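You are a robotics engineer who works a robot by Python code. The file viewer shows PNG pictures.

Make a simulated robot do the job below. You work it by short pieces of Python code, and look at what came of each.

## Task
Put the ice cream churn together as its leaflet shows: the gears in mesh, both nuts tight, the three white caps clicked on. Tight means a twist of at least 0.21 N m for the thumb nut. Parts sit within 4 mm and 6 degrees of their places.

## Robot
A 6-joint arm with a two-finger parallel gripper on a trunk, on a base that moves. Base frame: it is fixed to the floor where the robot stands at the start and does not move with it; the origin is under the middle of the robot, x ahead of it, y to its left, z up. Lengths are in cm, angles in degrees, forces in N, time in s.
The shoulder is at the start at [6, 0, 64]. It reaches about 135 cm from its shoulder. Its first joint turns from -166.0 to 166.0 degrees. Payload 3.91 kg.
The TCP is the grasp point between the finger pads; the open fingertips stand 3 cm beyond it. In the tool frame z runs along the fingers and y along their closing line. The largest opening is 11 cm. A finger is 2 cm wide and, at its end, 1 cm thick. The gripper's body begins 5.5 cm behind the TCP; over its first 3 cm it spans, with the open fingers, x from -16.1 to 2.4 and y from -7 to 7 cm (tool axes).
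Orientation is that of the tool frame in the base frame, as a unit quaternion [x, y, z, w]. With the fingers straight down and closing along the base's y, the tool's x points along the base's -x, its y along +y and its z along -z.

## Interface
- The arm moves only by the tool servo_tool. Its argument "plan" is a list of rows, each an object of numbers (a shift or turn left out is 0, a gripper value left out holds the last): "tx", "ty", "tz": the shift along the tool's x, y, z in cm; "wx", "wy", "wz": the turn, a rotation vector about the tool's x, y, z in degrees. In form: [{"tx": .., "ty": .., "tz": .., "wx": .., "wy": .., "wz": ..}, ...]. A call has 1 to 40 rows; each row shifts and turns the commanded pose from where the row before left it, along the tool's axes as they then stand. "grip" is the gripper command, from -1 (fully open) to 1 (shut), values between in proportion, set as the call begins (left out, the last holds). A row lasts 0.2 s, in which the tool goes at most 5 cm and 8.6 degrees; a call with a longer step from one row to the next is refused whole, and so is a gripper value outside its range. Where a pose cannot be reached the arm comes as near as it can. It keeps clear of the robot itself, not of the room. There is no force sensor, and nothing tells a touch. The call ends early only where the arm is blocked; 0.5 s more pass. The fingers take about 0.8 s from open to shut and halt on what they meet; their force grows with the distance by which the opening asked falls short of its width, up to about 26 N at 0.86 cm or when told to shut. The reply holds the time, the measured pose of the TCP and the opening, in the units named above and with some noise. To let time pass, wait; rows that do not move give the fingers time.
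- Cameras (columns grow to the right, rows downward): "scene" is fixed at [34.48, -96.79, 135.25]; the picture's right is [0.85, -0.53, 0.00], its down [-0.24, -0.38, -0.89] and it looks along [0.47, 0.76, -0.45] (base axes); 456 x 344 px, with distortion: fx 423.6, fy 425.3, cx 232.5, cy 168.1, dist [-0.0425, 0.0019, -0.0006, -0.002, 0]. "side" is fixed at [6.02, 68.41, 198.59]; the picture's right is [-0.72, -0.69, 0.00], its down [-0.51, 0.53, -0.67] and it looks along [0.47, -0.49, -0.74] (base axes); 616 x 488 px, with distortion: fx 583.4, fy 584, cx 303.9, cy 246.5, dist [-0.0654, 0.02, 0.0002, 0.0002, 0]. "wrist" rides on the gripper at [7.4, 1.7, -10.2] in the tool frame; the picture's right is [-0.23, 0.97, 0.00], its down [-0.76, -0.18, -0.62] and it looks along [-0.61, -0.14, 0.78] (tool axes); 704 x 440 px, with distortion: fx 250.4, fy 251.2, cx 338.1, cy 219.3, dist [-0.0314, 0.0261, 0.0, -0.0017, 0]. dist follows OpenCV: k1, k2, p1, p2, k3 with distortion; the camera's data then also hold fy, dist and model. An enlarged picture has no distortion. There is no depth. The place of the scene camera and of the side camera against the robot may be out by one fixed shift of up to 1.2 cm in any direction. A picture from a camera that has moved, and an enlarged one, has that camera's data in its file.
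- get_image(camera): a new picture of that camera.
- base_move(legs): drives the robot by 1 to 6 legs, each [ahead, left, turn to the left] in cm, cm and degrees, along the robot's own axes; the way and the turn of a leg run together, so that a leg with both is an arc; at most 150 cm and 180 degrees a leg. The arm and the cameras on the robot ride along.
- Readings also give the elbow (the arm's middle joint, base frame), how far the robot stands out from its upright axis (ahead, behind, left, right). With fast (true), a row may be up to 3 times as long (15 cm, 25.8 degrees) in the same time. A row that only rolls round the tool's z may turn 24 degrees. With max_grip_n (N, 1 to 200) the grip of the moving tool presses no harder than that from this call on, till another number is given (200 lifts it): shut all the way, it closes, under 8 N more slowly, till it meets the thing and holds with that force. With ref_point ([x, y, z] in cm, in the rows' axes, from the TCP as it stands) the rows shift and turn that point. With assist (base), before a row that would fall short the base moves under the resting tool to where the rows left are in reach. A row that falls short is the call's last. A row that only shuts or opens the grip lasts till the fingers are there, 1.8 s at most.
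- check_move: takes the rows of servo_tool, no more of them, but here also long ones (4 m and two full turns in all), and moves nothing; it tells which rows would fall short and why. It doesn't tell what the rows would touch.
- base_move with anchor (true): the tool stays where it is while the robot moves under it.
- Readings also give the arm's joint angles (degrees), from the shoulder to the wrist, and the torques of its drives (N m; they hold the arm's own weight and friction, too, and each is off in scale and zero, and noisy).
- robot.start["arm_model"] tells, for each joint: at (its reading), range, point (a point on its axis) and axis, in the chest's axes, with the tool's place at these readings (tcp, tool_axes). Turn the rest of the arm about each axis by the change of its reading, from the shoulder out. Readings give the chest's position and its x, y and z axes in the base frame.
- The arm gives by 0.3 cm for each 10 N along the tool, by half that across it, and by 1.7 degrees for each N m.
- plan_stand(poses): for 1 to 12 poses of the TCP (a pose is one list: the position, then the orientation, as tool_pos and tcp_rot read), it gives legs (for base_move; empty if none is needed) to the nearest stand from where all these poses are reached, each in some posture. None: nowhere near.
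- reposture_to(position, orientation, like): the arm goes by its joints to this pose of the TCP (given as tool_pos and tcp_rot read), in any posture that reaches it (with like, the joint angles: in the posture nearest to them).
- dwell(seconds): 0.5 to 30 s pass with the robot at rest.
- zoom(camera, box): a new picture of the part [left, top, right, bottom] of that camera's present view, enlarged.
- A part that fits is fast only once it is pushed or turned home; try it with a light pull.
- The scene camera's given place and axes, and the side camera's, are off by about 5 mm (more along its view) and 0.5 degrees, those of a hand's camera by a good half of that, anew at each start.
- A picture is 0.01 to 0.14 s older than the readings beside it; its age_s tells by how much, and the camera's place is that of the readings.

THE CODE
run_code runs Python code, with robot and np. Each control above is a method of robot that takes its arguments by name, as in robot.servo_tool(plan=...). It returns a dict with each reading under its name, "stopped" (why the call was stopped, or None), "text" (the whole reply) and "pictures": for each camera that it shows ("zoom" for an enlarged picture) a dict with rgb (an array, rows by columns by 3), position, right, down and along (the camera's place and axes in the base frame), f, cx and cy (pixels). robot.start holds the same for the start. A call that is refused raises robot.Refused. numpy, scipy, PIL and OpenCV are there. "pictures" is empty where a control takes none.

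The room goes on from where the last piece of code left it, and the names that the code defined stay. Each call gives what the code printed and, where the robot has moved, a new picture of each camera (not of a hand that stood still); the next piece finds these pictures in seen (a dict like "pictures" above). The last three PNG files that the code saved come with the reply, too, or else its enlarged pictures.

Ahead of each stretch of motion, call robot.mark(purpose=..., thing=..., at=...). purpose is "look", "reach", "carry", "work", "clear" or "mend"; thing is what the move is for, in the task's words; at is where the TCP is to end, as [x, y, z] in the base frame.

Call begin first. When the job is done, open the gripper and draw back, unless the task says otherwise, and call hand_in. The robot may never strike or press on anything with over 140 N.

Request:
begin()

```text
The code runs in /workdir/runs/start0.
time: 0.0
tool_pos: [40.36, -41.52, 117.45]
tcp_rot: [0.0, 1.0, 0.001, 0.0]
width: 11.0
joint angles: [50.4, -3.9, 0.0, 83.1, 0.0, 100.7, -50.4]
joint torques: [-0.4, -21.47, 0.78, -23.78, 0.12, -0.14, 0.05]
elbow: [6.32, -0.5, 123.33]
robot x, y, heading: [0.37, -0.11, -0.1]
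stands out: [56.7, 30.5, 30.5, 48.4]
chest position: [6.05, -0.09, 63.98]
chest axes: [[1.0, 0.0, -0.002], [0.0, 1.0, 0.0013], [0.002, -0.0013, 1.0]]
at 0 s; pictures: scene, wrist, side
```

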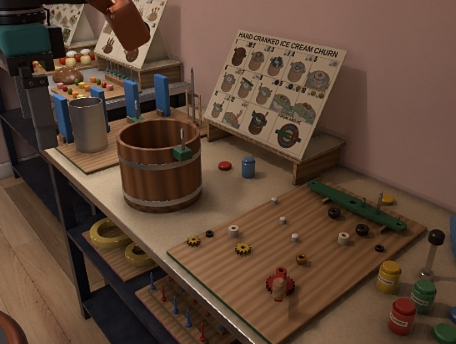

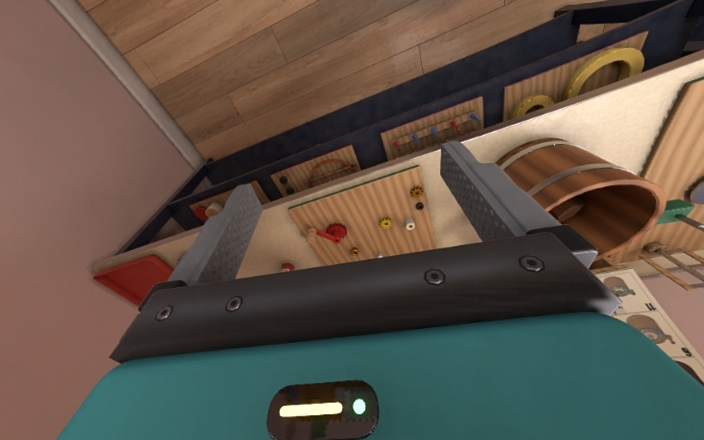

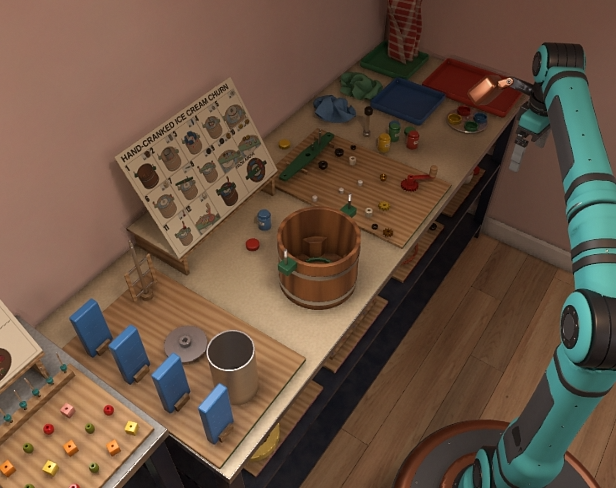

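```python
print(robot.start.keys())
print(robot.start['text'] if 'text' in robot.start else '')
print(robot.start['arm_model'])
from PIL import Image
def Z(cam, box, name=None):
    r=robot.zoom(camera=cam, box=box)
    p=r['pictures']['zoom']
    if name: Image.fromarray(p['rgb']).save(name)
    return p
p=Z('scene',[200,20,360,170],'a.png'); print(p['rgb'].shape, {k:v for k,v in p.items() if k!='rgb'})
p=Z('side',[110,70,290,260],'b.png'); print(p['rgb'].shape)
```

```text
dict_keys(['stopped', 'text', 'time', 'tool_pos', 'tcp_rot', 'width', 'joint angles', 'joint torques', 'elbow', 'robot x, y, heading', 'stands out', 'chest position', 'chest axes', 'pictures', 'arm_model'])
time: 0.0
tool_pos: [40.36, -41.52, 117.45]
tcp_rot: [0.0, 1.0, 0.001, 0.0]
width: 11.0
joint angles: [50.4, -3.9, 0.0, 83.1, 0.0, 100.7, -50.4]
joint torques: [-0.4, -21.47, 0.78, -23.78, 0.12, -0.14, 0.05]
elbow: [6.32, -0.5, 123.33]
robot x, y, heading: [0.37, -0.11, -0.1]
stands out: [56.7, 30.5, 30.5, 48.4]
chest position: [6.05, -0.09, 63.98]
chest axes: [[1.0, 0.0, -0.002], [0.0, 1.0, 0.0013], [0.002, -0.0013, 1.0]]
{'at': [50.44, -3.86, 0.0, 83.14, 0.05, 100.65, -50.42], 'range': [[-164.0, 164.0], [-84.0, 118.0], [0.0, 0.0], [2.0, 147.0], [-164.0, 164.0], [-115.0, 115.0], [-172.0, 172.0]], 'point': [[-0.1, 0.06, -14.94], [-0.13, 0.08, 0.06], [-0.93, 1.03, 17.81], [0.15, -0.32, 59.52], [10.54, -12.91, 67.36], [33.81, -41.09, 74.37], [33.83, -41.1, 67.37]], 'axis': [[0.002, -0.0013, -1.0], [0.771, 0.6368, 0.0007], [0.0, 0.0, 0.0], [0.771, 0.6368, 0.0007], [0.6253, -0.7573, 0.1883], [0.7709, 0.637, 0.0016], [0.0034, -0.0017, -1.0]], 'slides': [False, False, False, False, False, False, False], 'tcp': [33.88, -41.12, 53.87], 'tool_axes': [[-1.0, 0.0003, -0.0034], [0.0003, 1.0, -0.0017], [0.0034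, -0.0017, -1.0]]}
(347, 456, 3) {'position': array([ 34.48, -96.79, 135.25]), 'right': array([ 0.8476, -0.5306,  0.    ]), 'down': array([-0.2378, -0.3799, -0.8939]), 'along': array([ 0.4743,  0.7577, -0.4482]), 'f': 973.8, 'cx': 117.1, 'cy': 342.3, 'age_s': 0.051}
(488, 616, 3)
at 0 s; pictures: a.png, b.png
```

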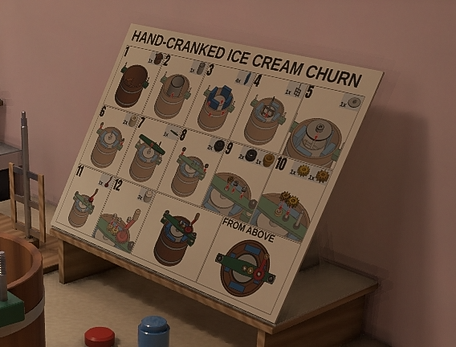

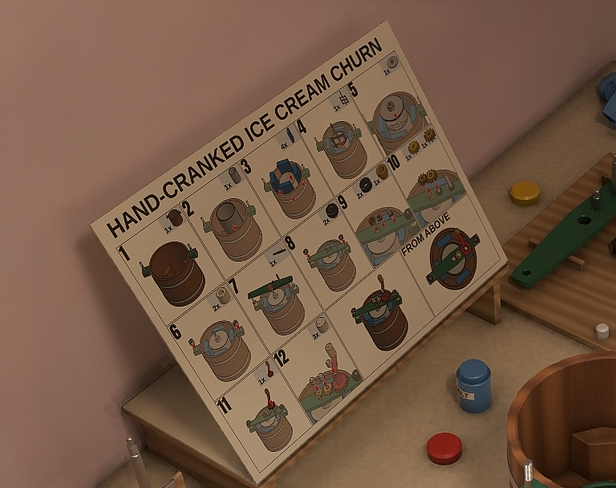

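```python
import cv2
def cam_of(p): return {k:p[k] for k in p if k!='rgb'}
for c in robot.start['pictures']: print(c, cam_of(robot.start['pictures'][c]))
def mosaic(cam, box, s=6):
    """stitch undistorted zooms into a virtual picture at s x"""
    P=robot.start['pictures'][cam]; H,W=P['rgb'].shape[:2]
    bw,bh=W/s,H/s
    l,t,r,b=box
    nx=int(np.ceil((r-l)/(bw*0.85))); ny=int(np.ceil((b-t)/(bh*0.85)))
    F=P['f']*s
    outW,outH=int((r-l)*s),int((b-t)*s)
    cx=(P['cx']-l)*s; cy=(P['cy']-t)*s
    out=np.zeros((outH,outW,3),np.float32); wt=np.zeros((outH,outW),np.float32)
    for i in range(nx):
        for j in range(ny):
            x0=l+(r-l-bw)*(i/(nx-1) if nx>1 else .5); y0=t+(b-t-bh)*(j/(ny-1) if ny>1 else .5)
            x0=min(max(x0,0),W-bw); y0=min(max(y0,0),H-bh)
            p=robot.zoom(camera=cam,box=[x0,y0,x0+bw,y0+bh])['pictures']['zoom']
            k=F/p['f']
            M=np.array([[k,0,cx-k*p['cx']],[0,k,cy-k*p['cy']]])
            im=cv2.warpAffine(p['rgb'].astype(np.float32),M,(outW,outH),flags=cv2.INTER_CUBIC)
            m=np.zeros(p['rgb'].shape[:2],np.float32); m[3:-3,3:-3]=1
            m=cv2.warpAffine(m,M,(outW,outH))
            out+=im*m[...,None]; wt+=m
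    out=np.clip(out/np.maximum(wt,1e-3)[...,None],0,255).astype(np.uint8)
    q=cam_of(p); q.update(f=F,cx=cx,cy=cy,rgb=out)
    return q
def save(p,name,gain=1.0):
    a=p['rgb'] if isinstance(p,dict) else p
    Image.fromarray(np.clip(a.astype(float)*gain,0,255).astype(np.uint8)).save(name)
L1=mosaic('scene',[200,20,356,170]); save(L1,'a.png',1.4)
L2=mosaic('side',[110,70,290,260]); save(L2,'b.png',1.4)
```

```text
scene {'position': array([ 34.48, -96.79, 135.25]), 'right': array([ 0.8476, -0.5306,  0.    ]), 'down': array([-0.2378, -0.3799, -0.8939]), 'along': array([ 0.4743,  0.7577, -0.4482]), 'f': 423.6, 'cx': 232.5, 'cy': 168.1, 'fy': 425.3, 'dist': array([-0.0425,  0.0019, -0.0006, -0.002 ,  0.    ]), 'model': 'radial', 'age_s': 0.051}
wrist {'position': array([ 32.95, -39.76, 127.6 ]), 'right': array([ 2.274e-01,  9.738e-01, -1.000e-04]), 'down': array([ 0.762 , -0.1778,  0.6226]), 'along': array([ 0.6063, -0.1417, -0.7825]), 'f': 250.4, 'cx': 338.1, 'cy': 219.3, 'fy': 251.2, 'dist': array([-0.0314,  0.0261,  0.    , -0.0017,  0.    ]), 'model': 'radial', 'age_s': 0.054}
side {'position': array([  6.02,  68.41, 198.59]), 'right': array([-0.7228, -0.6911,  0.    ]), 'down': array([-0.5102,  0.5337, -0.6745]), 'along': array([ 0.4661, -0.4875, -0.7383]), 'f': 583.4, 'cx': 303.9, 'cy': 246.5, 'fy': 584.0, 'dist': array([-0.0654,  0.02  ,  0.0002,  0.0002,  0.    ]), 'model': 'radial', 'age_s': 0.022}
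at 0 s; pictures: a.png, b.png
```

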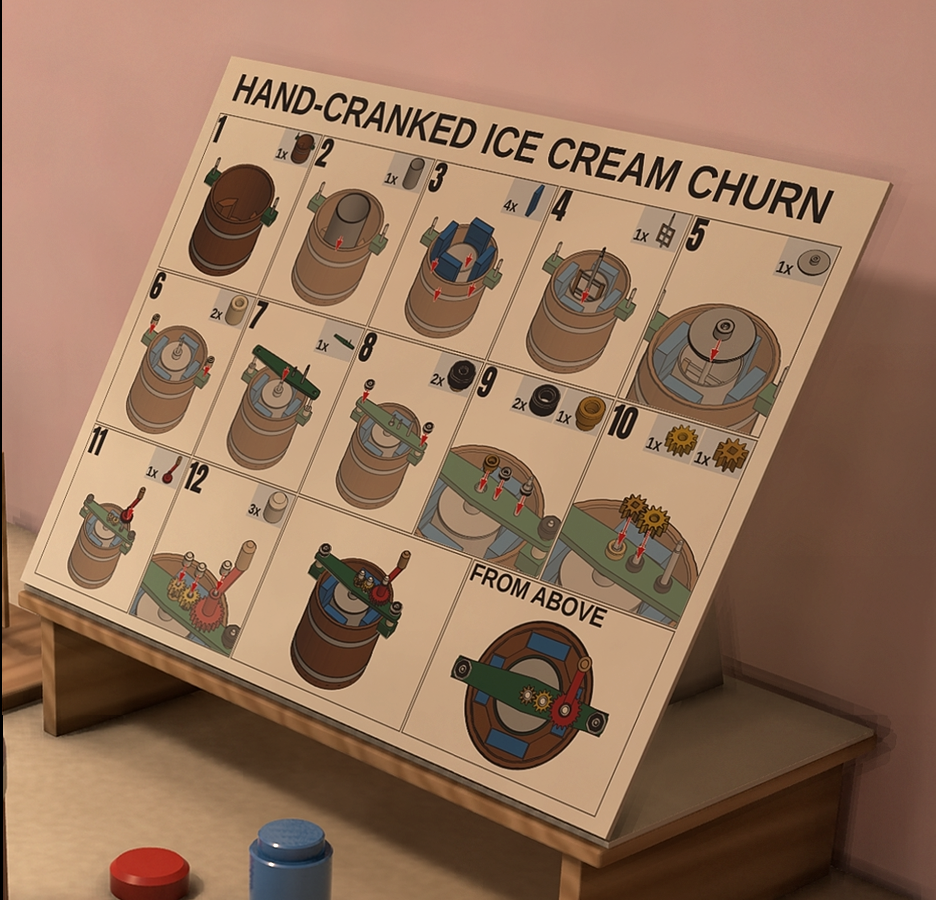

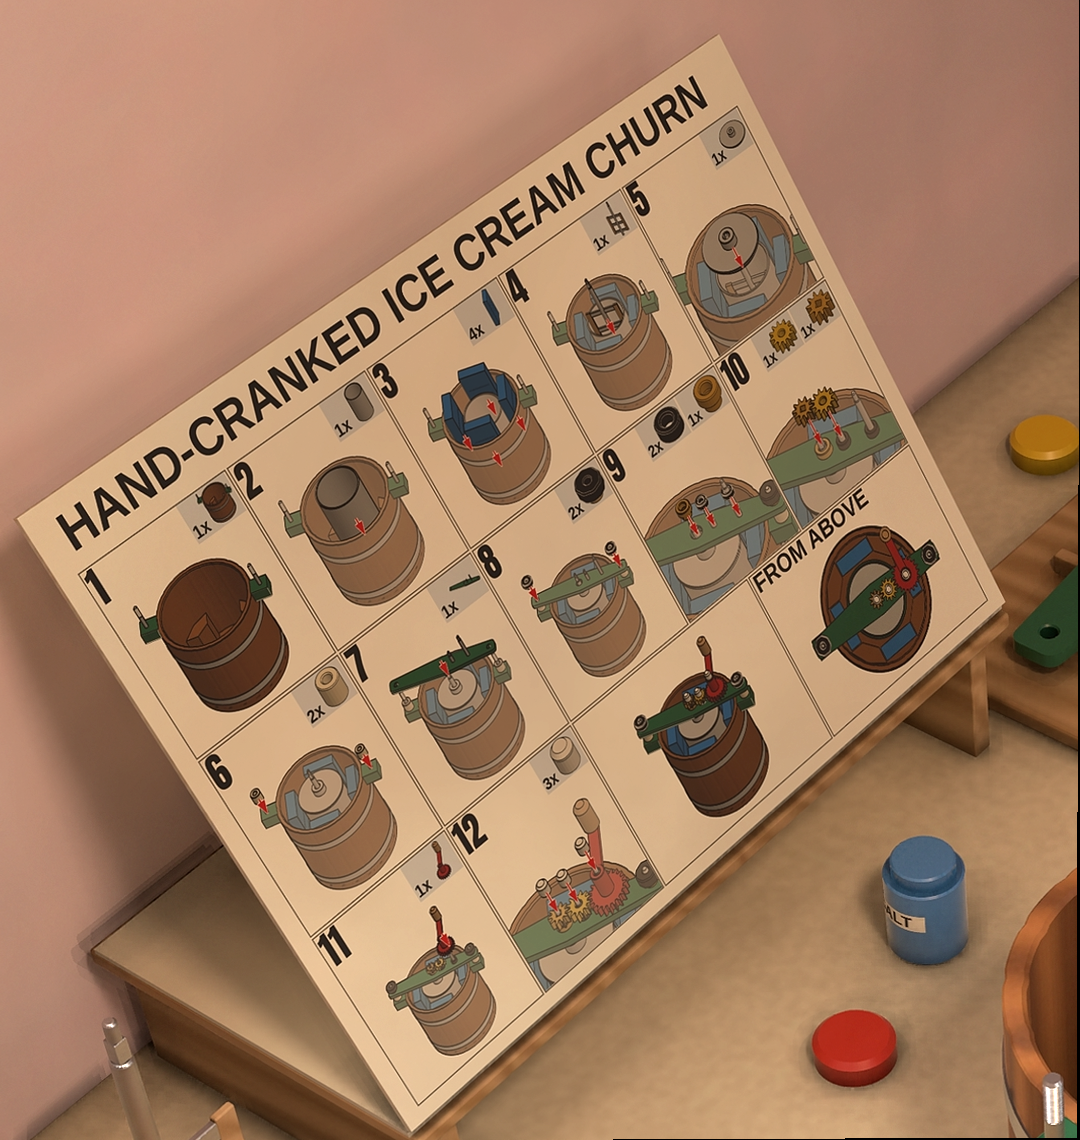

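```python
src=np.float32([[17,521],[719,35],[1003,607],[413,1133]]); W,H=2000,1500
Hm=cv2.getPerspectiveTransform(src,np.float32([[0,0],[W,0],[W,H],[0,H]]))
R2=cv2.warpPerspective(L2['rgb'],Hm,(W,H),flags=cv2.INTER_CUBIC)
src=np.float32([[232,57],[890,181],[607,839],[22,586]])
Hm=cv2.getPerspectiveTransform(src,np.float32([[0,0],[W,0],[W,H],[0,H]]))
R1=cv2.warpPerspective(L1['rgb'],Hm,(W,H),flags=cv2.INTER_CUBIC)
save(R1[150:1050,:],'a.png',1.5); save(R1[600:,600:],'b.png',1.5); save(R2[600:,:1400],'c.png',1.5)
```

```text
at 0 s; pictures: a.png, b.png, c.png
```

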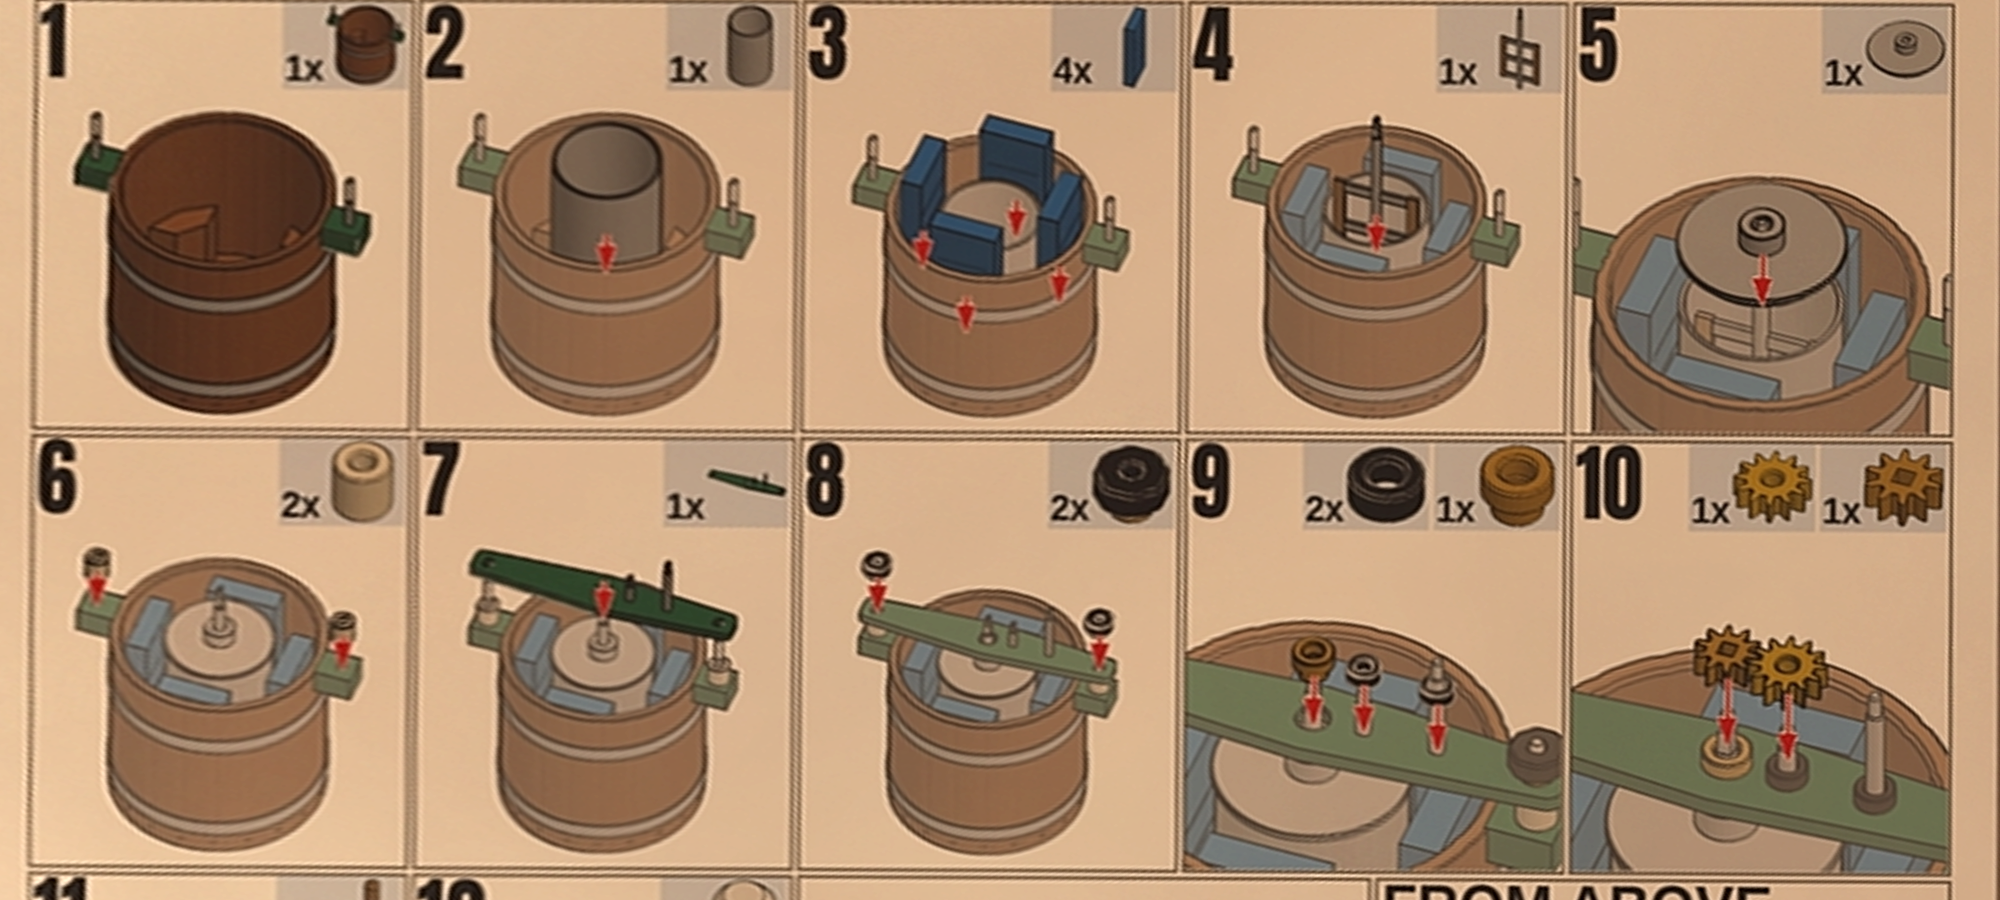

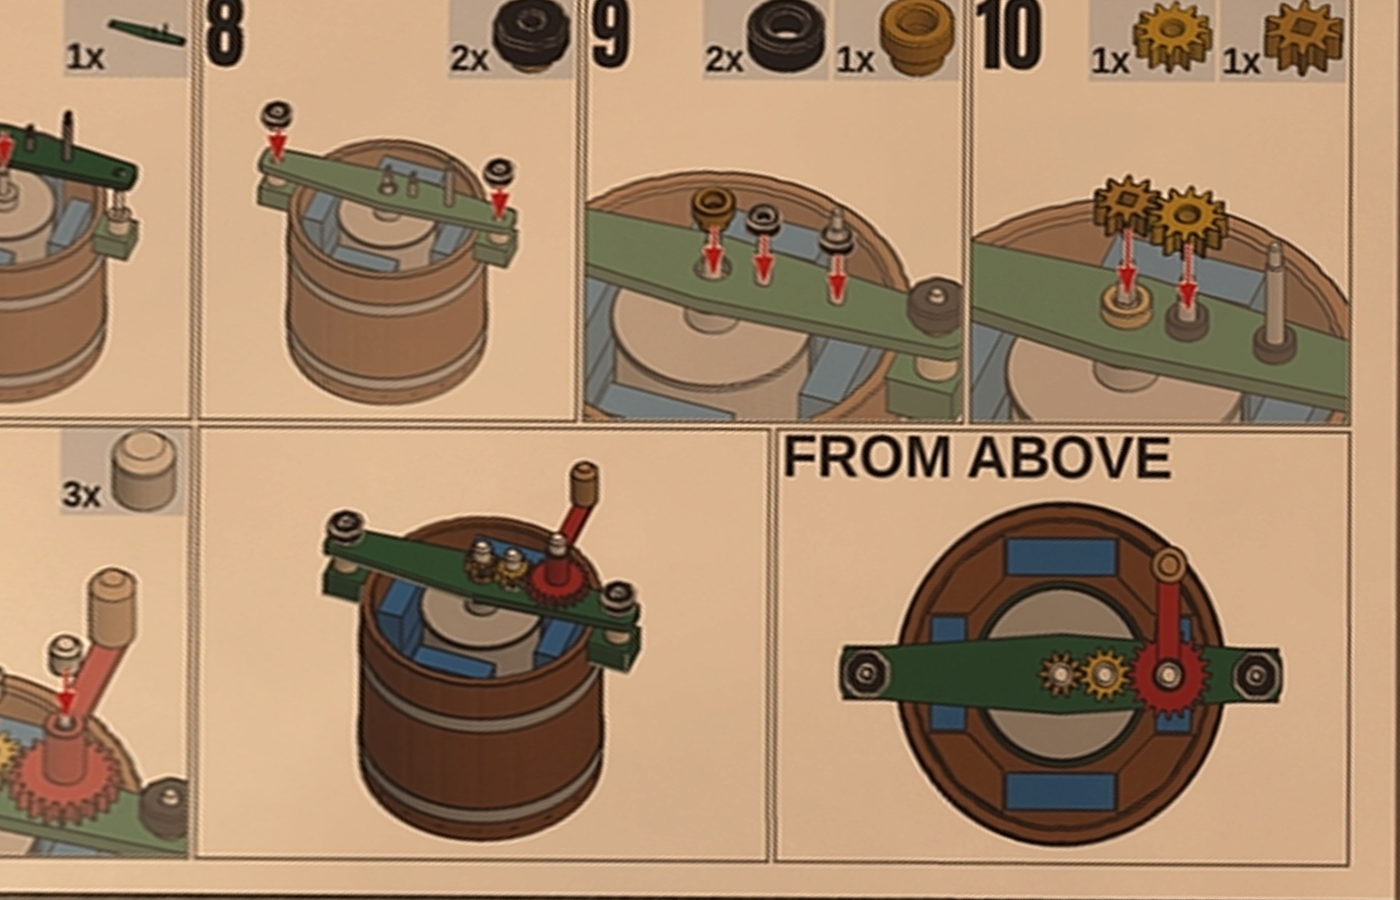

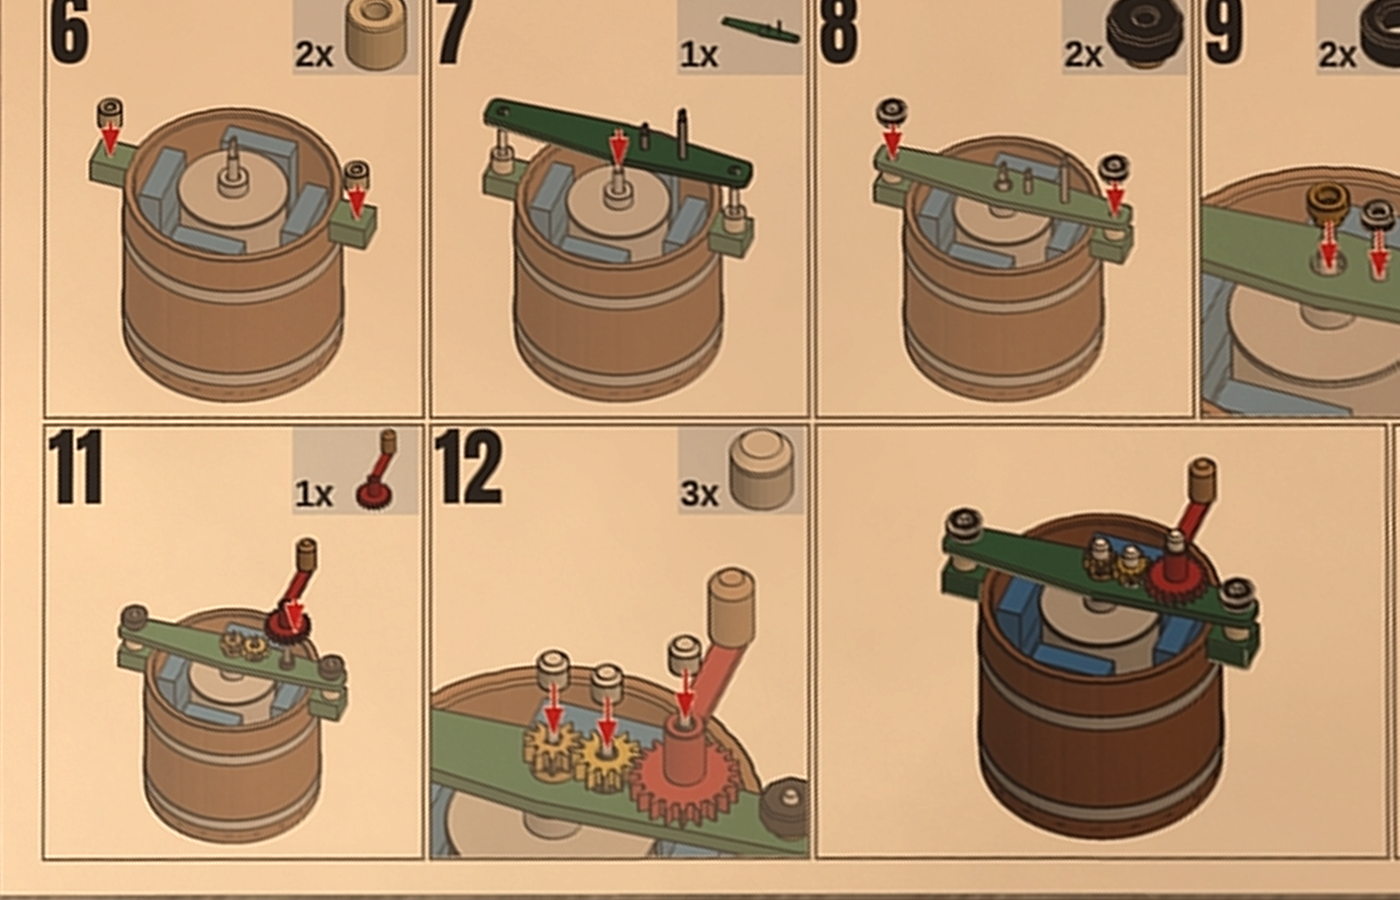

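```python
S_tray=mosaic('scene',[160,165,430,344]); save(S_tray,'a.png',1.5)
D_tray=mosaic('side',[270,115,455,255]); save(D_tray,'b.png',1.5)
```

```text
at 0 s; pictures: a.png, b.png
```

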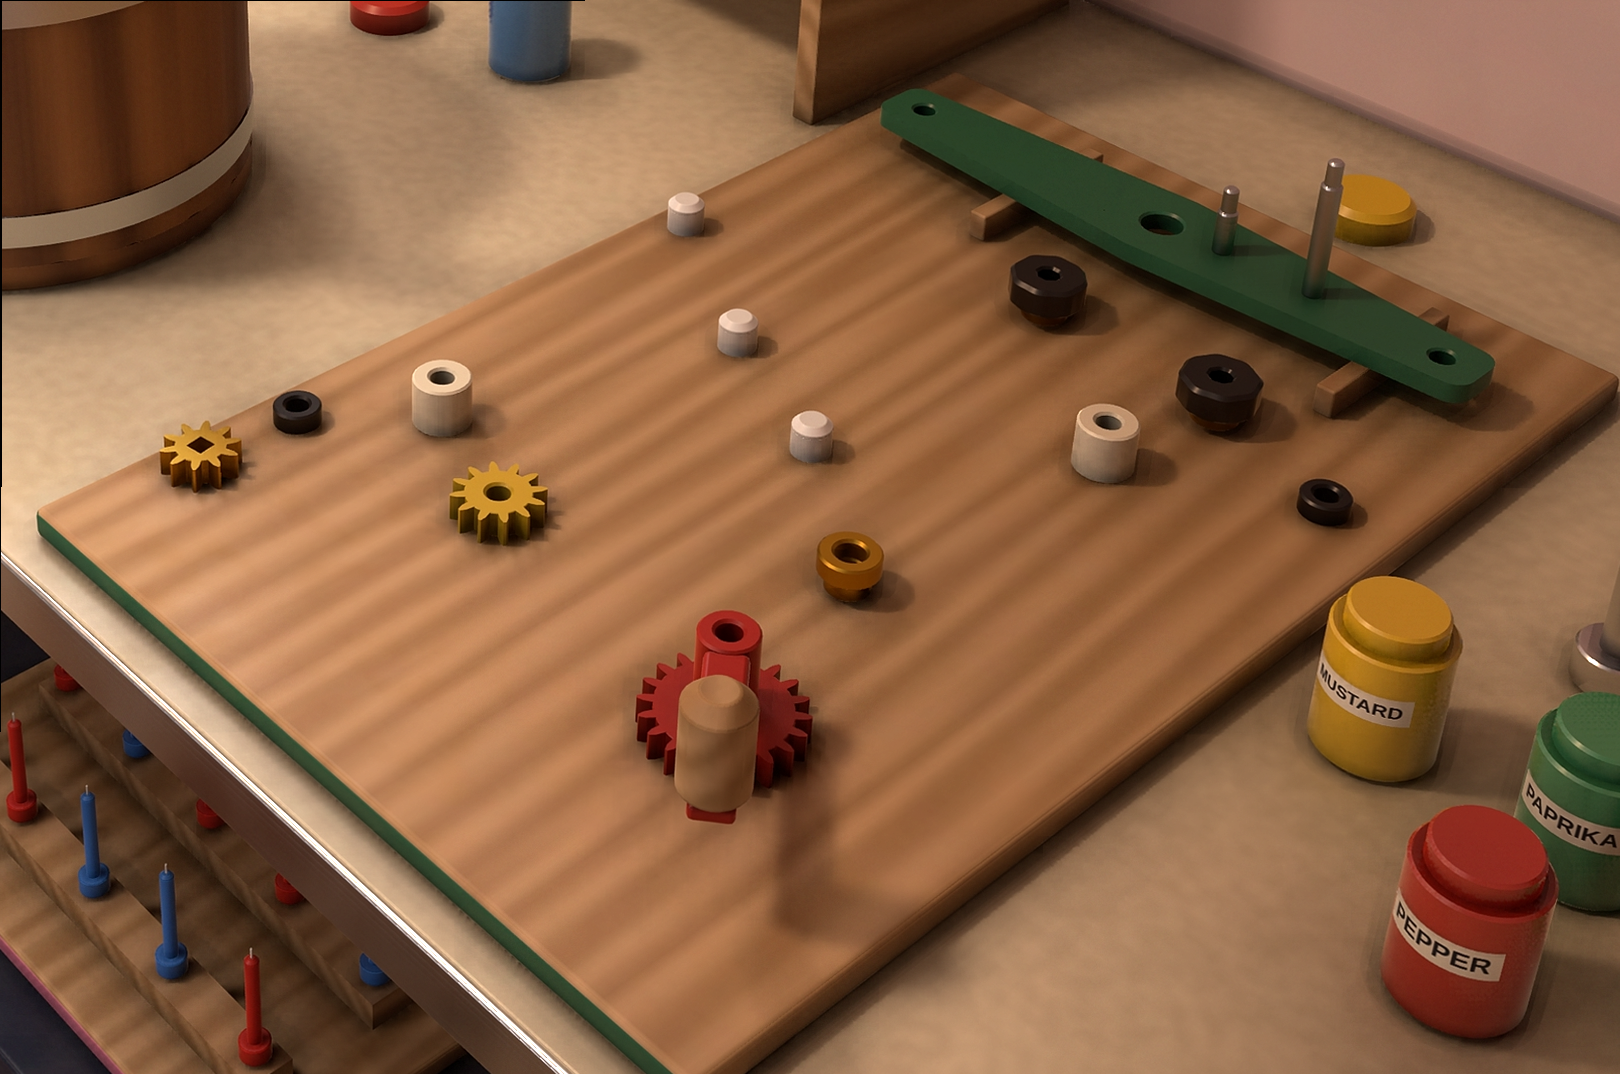

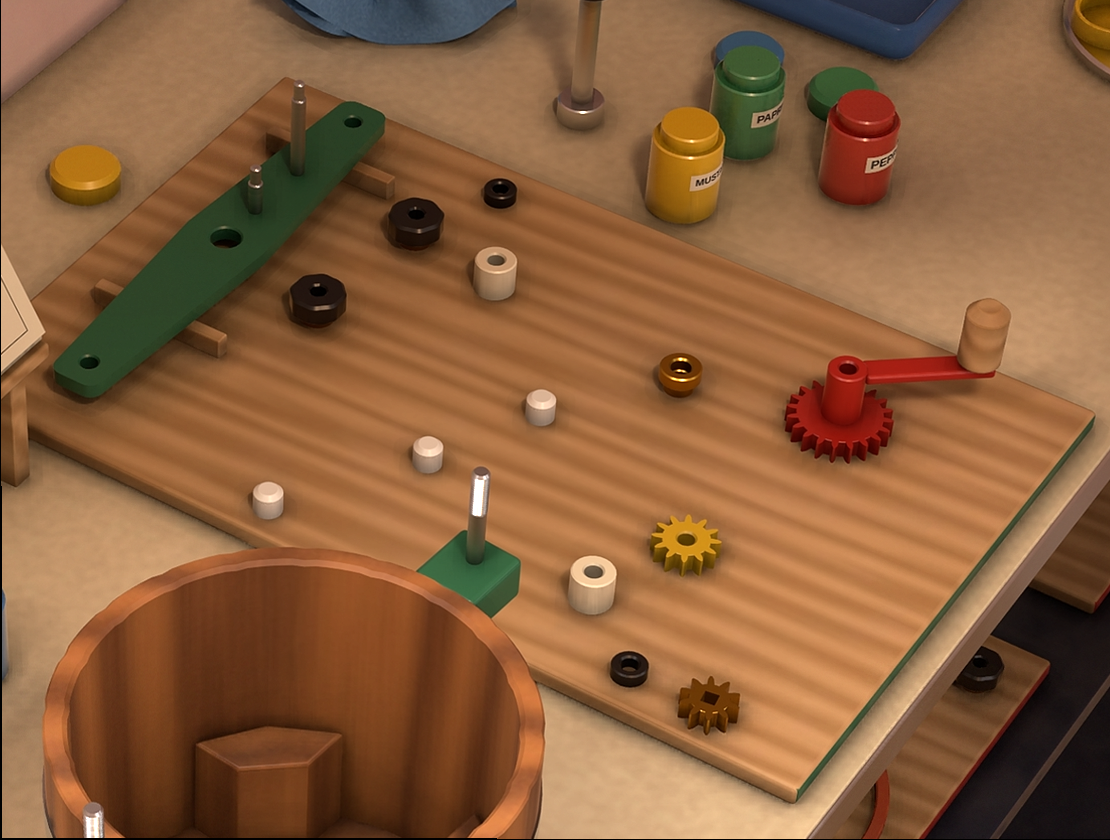

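```python
S_left=mosaic('scene',[35,55,235,225]); save(S_left,'a.png',1.5)
D_left=mosaic('side',[60,230,310,470]); save(D_left,'b.png',1.5)
D_b=mosaic('side',[262,185,378,315]); save(D_b,'c.png',1.5)
```

```text
at 0 s; pictures: a.png, b.png, c.png
```

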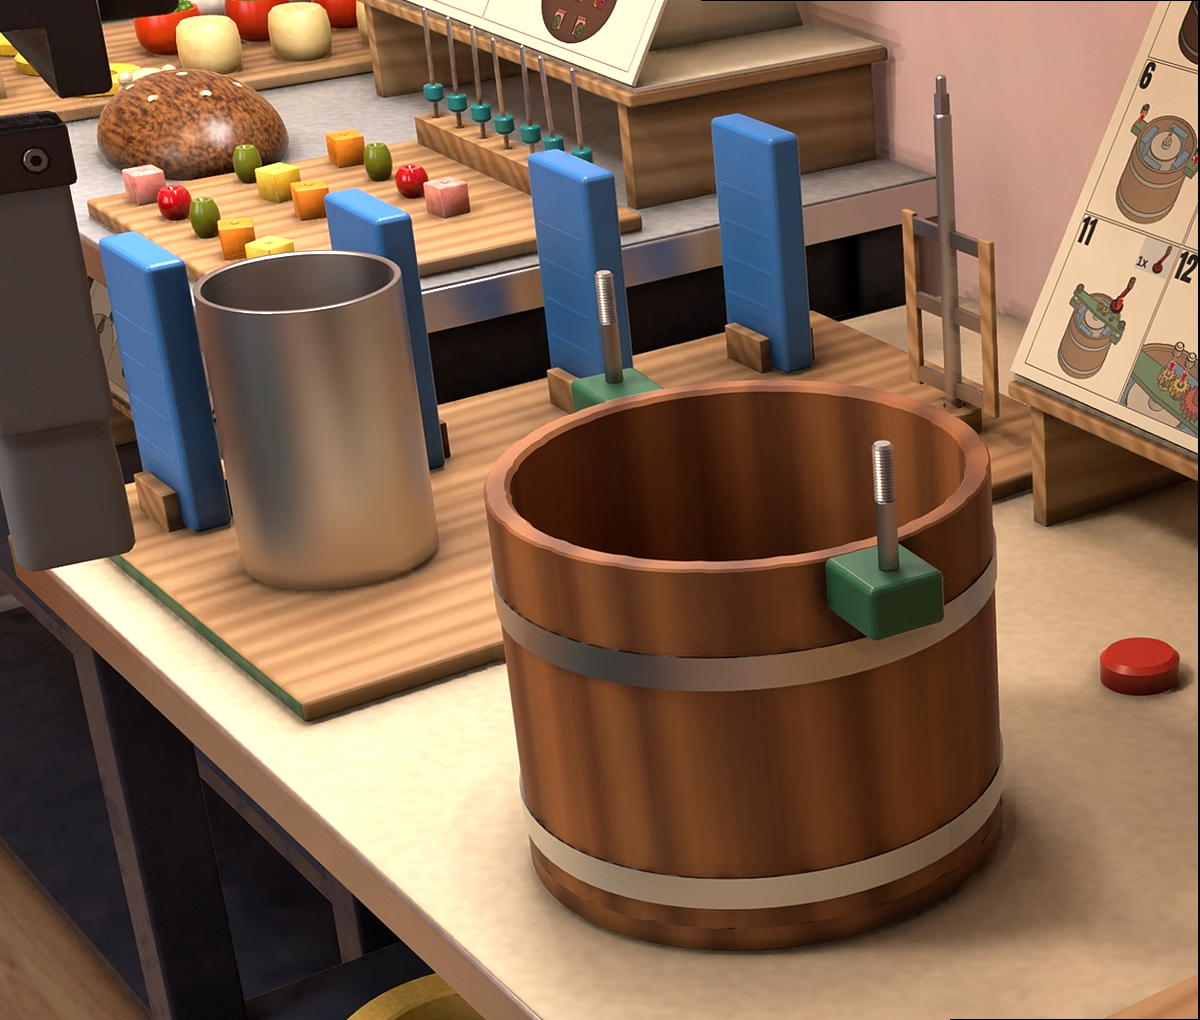

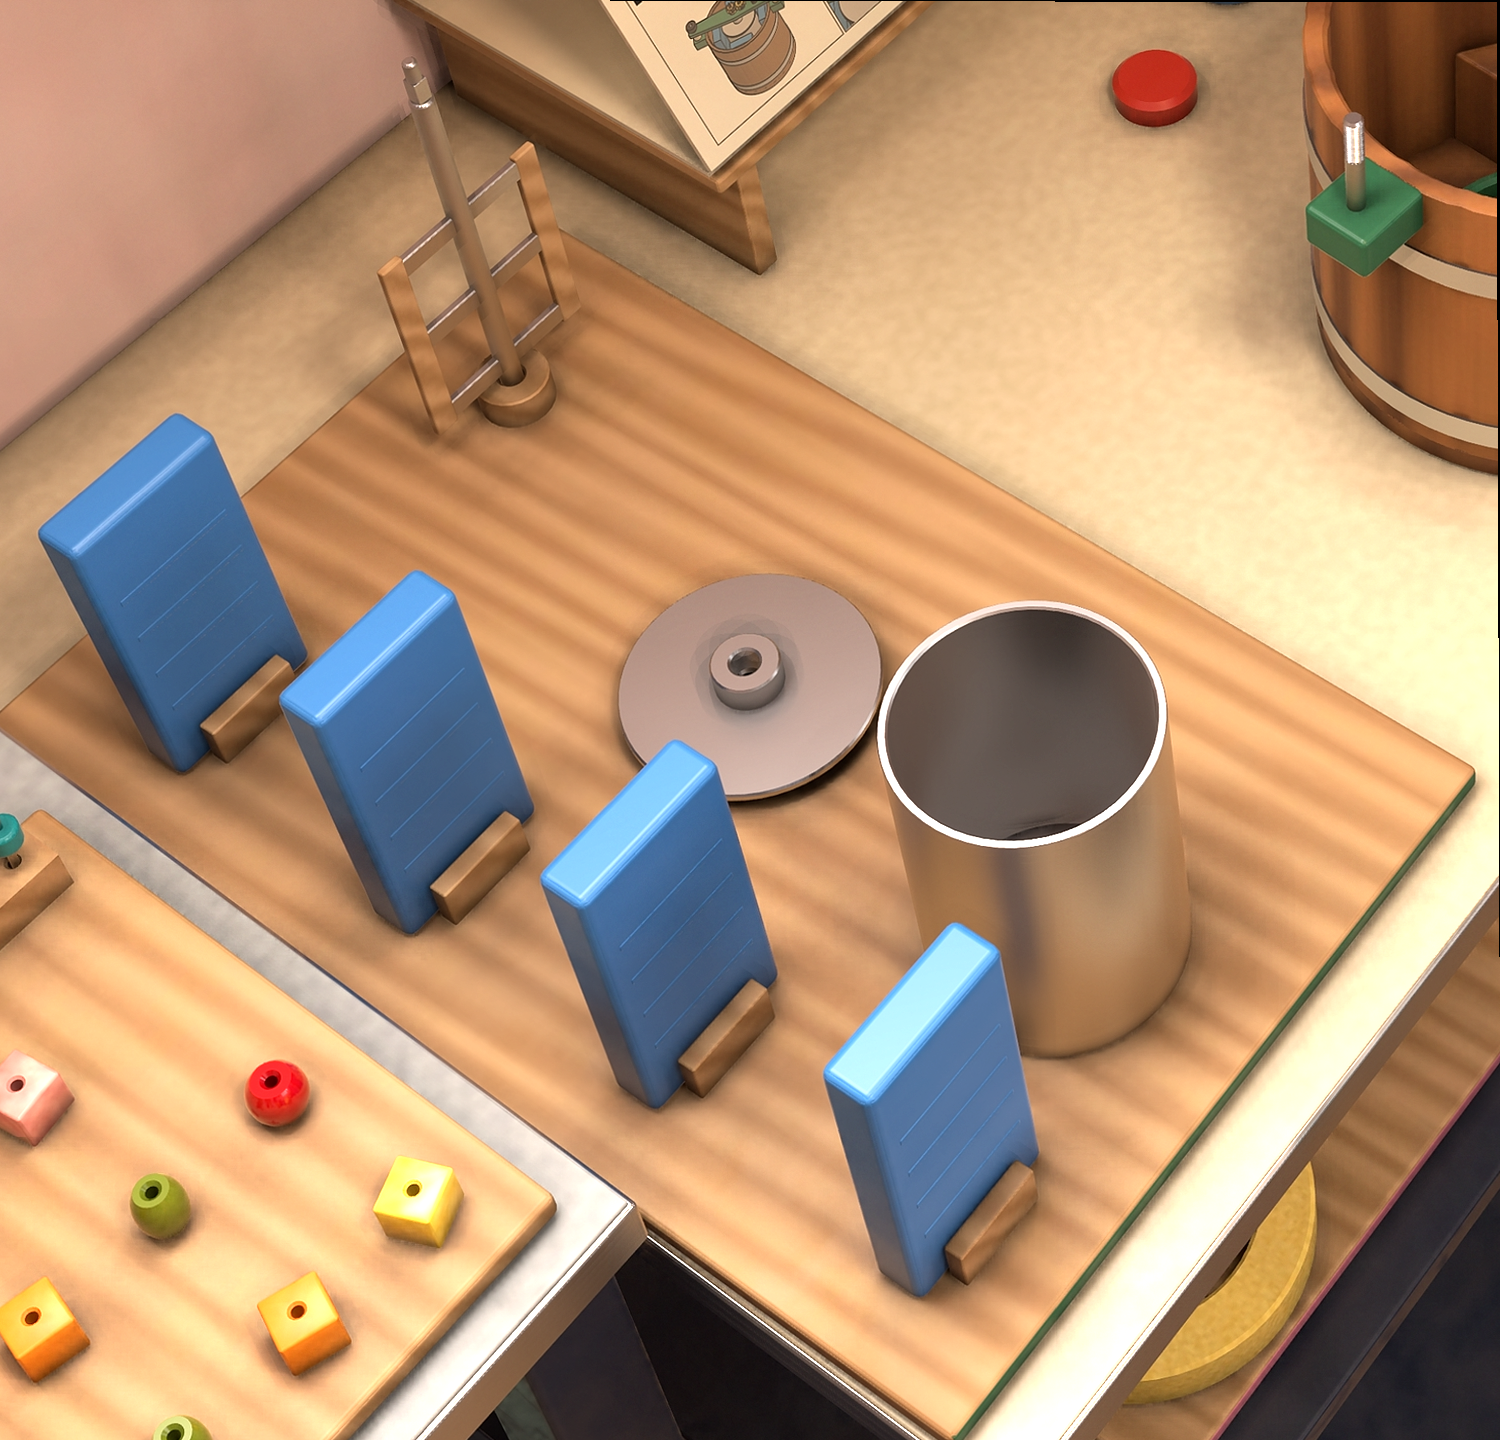

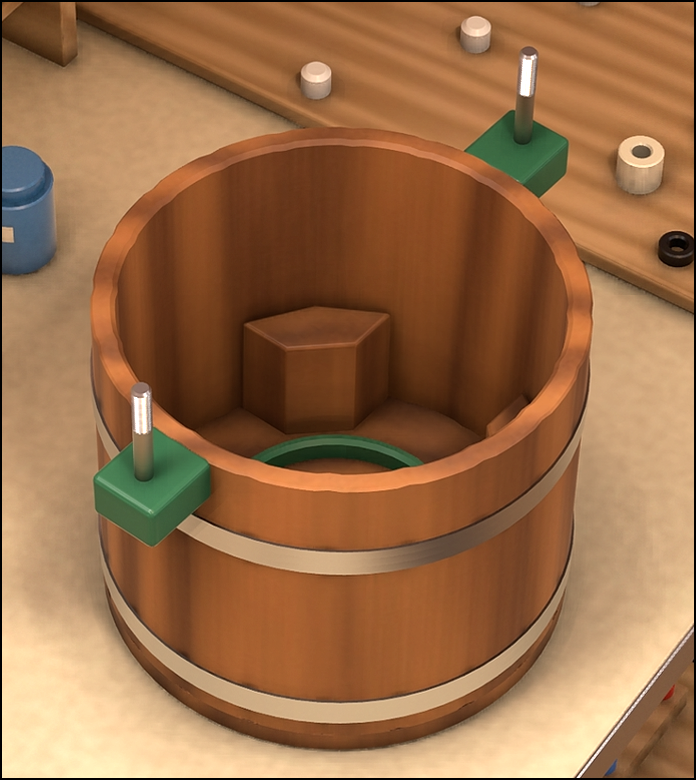

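```python
from scipy.spatial.transform import Rotation as Rot
from scipy.optimize import least_squares
np.set_printoptions(precision=2,suppress=True,linewidth=160)
def Rm(p):
    R=np.array([p['right'],p['down'],p['along']],float)
    U,S,Vt=np.linalg.svd(R); return U@Vt
def ray(p,u,v):
    if 'dist' in p and p.get('dist') is not None:
        K=np.array([[p['f'],0,p['cx']],[0,p['fy'],p['cy']],[0,0,1]])
        x,y=cv2.undistortPoints(np.array([[[u,v]]],float),K,np.array(p['dist']))[0,0]
    else: x,y=(u-p['cx'])/p['f'],(v-p['cy'])/p['f']
    d=Rm(p).T@np.array([x,y,1.]); return np.array(p['position'],float),d/np.linalg.norm(d)
def proj(p,X):
    X=np.asarray(X,float); c=(X-p['position'])@Rm(p).T
    x,y=c[...,0]/c[...,2],c[...,1]/c[...,2]
    if 'dist' in p and p.get('dist') is not None:
        k1,k2,p1,p2,k3=p['dist']; r2=x*x+y*y; s=1+k1*r2+k2*r2*r2
        x,y=x*s+2*p1*x*y+p2*(r2+2*x*x), y*s+p1*(r2+2*y*y)+2*p2*x*y
        return np.stack([p['f']*x+p['cx'],p['fy']*y+p['cy']],-1)
    return np.stack([p['f']*x+p['cx'],p['f']*y+p['cy']],-1)
def tri(*obs):
    A=np.zeros((3,3)); b=np.zeros(3); rs=[]
    for p,u,v in obs:
        o,d=ray(p,u,v); M=np.eye(3)-np.outer(d,d); A+=M; b+=M@o; rs.append((o,M))
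    X=np.linalg.solve(A,b); return X,[round(float(np.linalg.norm(M@(X-o))),3) for o,M in rs]
def onz(p,u,v,z):
    o,d=ray(p,u,v); return o+d*(z-o[2])/d[2]
T={'gsq':((201,445),(710,698)),'wA':((297,403),(629,663)),'spA':((442,377),(593,571)),'grd':((498,492),(686,539)),
'cap1':((686,200),(268,491)),'cap2':((738,318),(428,445)),'cap3':((812,420),(541,398)),'bush':((850,550),(680,367)),
'crank':((729,631),(847,368)),'spB':((1107,422),(495,260)),'nutA':((1048,273),(318,291)),'nutB':((1220,375),(416,214)),
'wB':((1326,494),(500,187)),'bh1':((924,109),(89,362)),'bh0':((1161,223),(226,237)),'bh2':((1441,357),(353,121)),
'pinS':((1231,189),(255,168)),'pinL':((1336,162),(299,84)),'knob':((718,689),(989,308)),'trayc':((38,514),(797,791))}
for k,(a,b) in T.items(): print(k,*tri((S_tray,*a),(D_tray,*b)))
TL={'studL':((603,273),(D_left,1353,119)),'studR':((882,444),(D_b,527,52)),'dash':((940,77),(D_left,409,62)),'canc':((298,281),(D_left,1022,723)),
'p1':((142,251),(D_left,912,1012)),'p2':((368,205),(D_left,629,821)),'p3':((571,165),(D_left,368,647)),'p4':((754,128),(D_left,126,484)),'bc':((304,709),(D_left,1475,769)),'red':((1140,652),(D_left,1155,79))}
for k,(a,b) in TL.items(): print(k,*tri((S_left,*a),b))
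```

```text
gsq [ 66.9  -29.51  81.15] [0.162, 0.162]
wA [ 71.18 -28.84  80.95] [0.156, 0.156]
spA [ 75.74 -31.57  82.02] [0.145, 0.145]
grd [ 74.47 -37.27  81.03] [0.162, 0.162]
cap1 [ 91.38 -25.48  81.42] [0.018, 0.018]
cap2 [ 87.89 -33.47  81.35] [0.082, 0.082]
cap3 [ 86.1  -40.09  81.32] [0.104, 0.104]
bush [ 82.35 -46.63  81.48] [0.151, 0.151]
crank [ 74.62 -49.89  83.9 ] [0.224, 0.224]
spB [ 94.48 -46.29  81.83] [0.128, 0.128]
nutA [ 99.55 -38.04  81.88] [0.039, 0.039]
nutB [100.09 -46.38  81.8 ] [0.081, 0.081]
wB [ 99.18 -52.33  80.67] [0.147, 0.147]
bh1 [104.07 -25.72  82.11] [0.03, 0.03]
bh0 [105.94 -37.84  82.01] [0.043, 0.043]
bh2 [107.85 -49.98  81.89] [0.099, 0.099]
pinS [106.43 -40.54  84.78] [0.028, 0.028]
pinL [107.06 -44.54  87.73] [0.008, 0.008]
knob [ 70.2  -54.79  87.35] [0.228, 0.228]
trayc [ 60.94 -28.59  79.95] [0.185, 0.185]
studL [ 69.82   7.71 101.25] [0.047, 0.047]
studR [ 71.56 -16.59 101.02] [0.06, 0.06]
dash [ 97.84  30.48 101.57] [0.268, 0.268]
canc [62.06 31.79 95.64] [0.107, 0.107]
p1 [56.51 41.42 95.59] [0.125, 0.125]
p2 [68.84 43.41 95.62] [0.214, 0.214]
p3 [81.16 45.43 95.55] [0.295, 0.295]
p4 [93.46 47.43 95.57] [0.338, 0.338]
bc [55.86 15.55 80.27] [0.087, 0.087]
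red [91.87 -0.75 80.5 ] [0.158, 0.158]
at 0 s; pictures: none, as the robot has not moved
```

```python
G1=mosaic('side',[455,35,605,185]); save(G1,'a.png',1.5)
G2=mosaic('scene',[0,0,160,165]); save(G2,'b.png',1.5)
W0=robot.get_image(camera='wrist')['pictures']['wrist']; print(cam_of(W0))
z=robot.zoom(camera='wrist',box=[170,100,560,344])['pictures']['zoom']; print(cam_of(z)); save(z,'c.png',1.3)
```

```text
{'position': array([ 32.95, -39.76, 127.6 ]), 'right': array([ 0.23,  0.97, -0.  ]), 'down': array([ 0.76, -0.18,  0.62]), 'along': array([ 0.61, -0.14, -0.78]), 'f': 250.4, 'cx': 338.1, 'cy': 219.3, 'fy': 251.2, 'dist': array([-0.03,  0.03,  0.  , -0.  ,  0.  ]), 'model': 'radial', 'age_s': 0.054}
{'position': array([ 32.95, -39.76, 127.6 ]), 'right': array([ 0.23,  0.97, -0.  ]), 'down': array([ 0.76, -0.18,  0.62]), 'along': array([ 0.61, -0.14, -0.78]), 'f': 447.6, 'cx': 302.0, 'cy': 215.9, 'age_s': 0.054}
at 0 s; pictures: a.png, b.png, c.png
```

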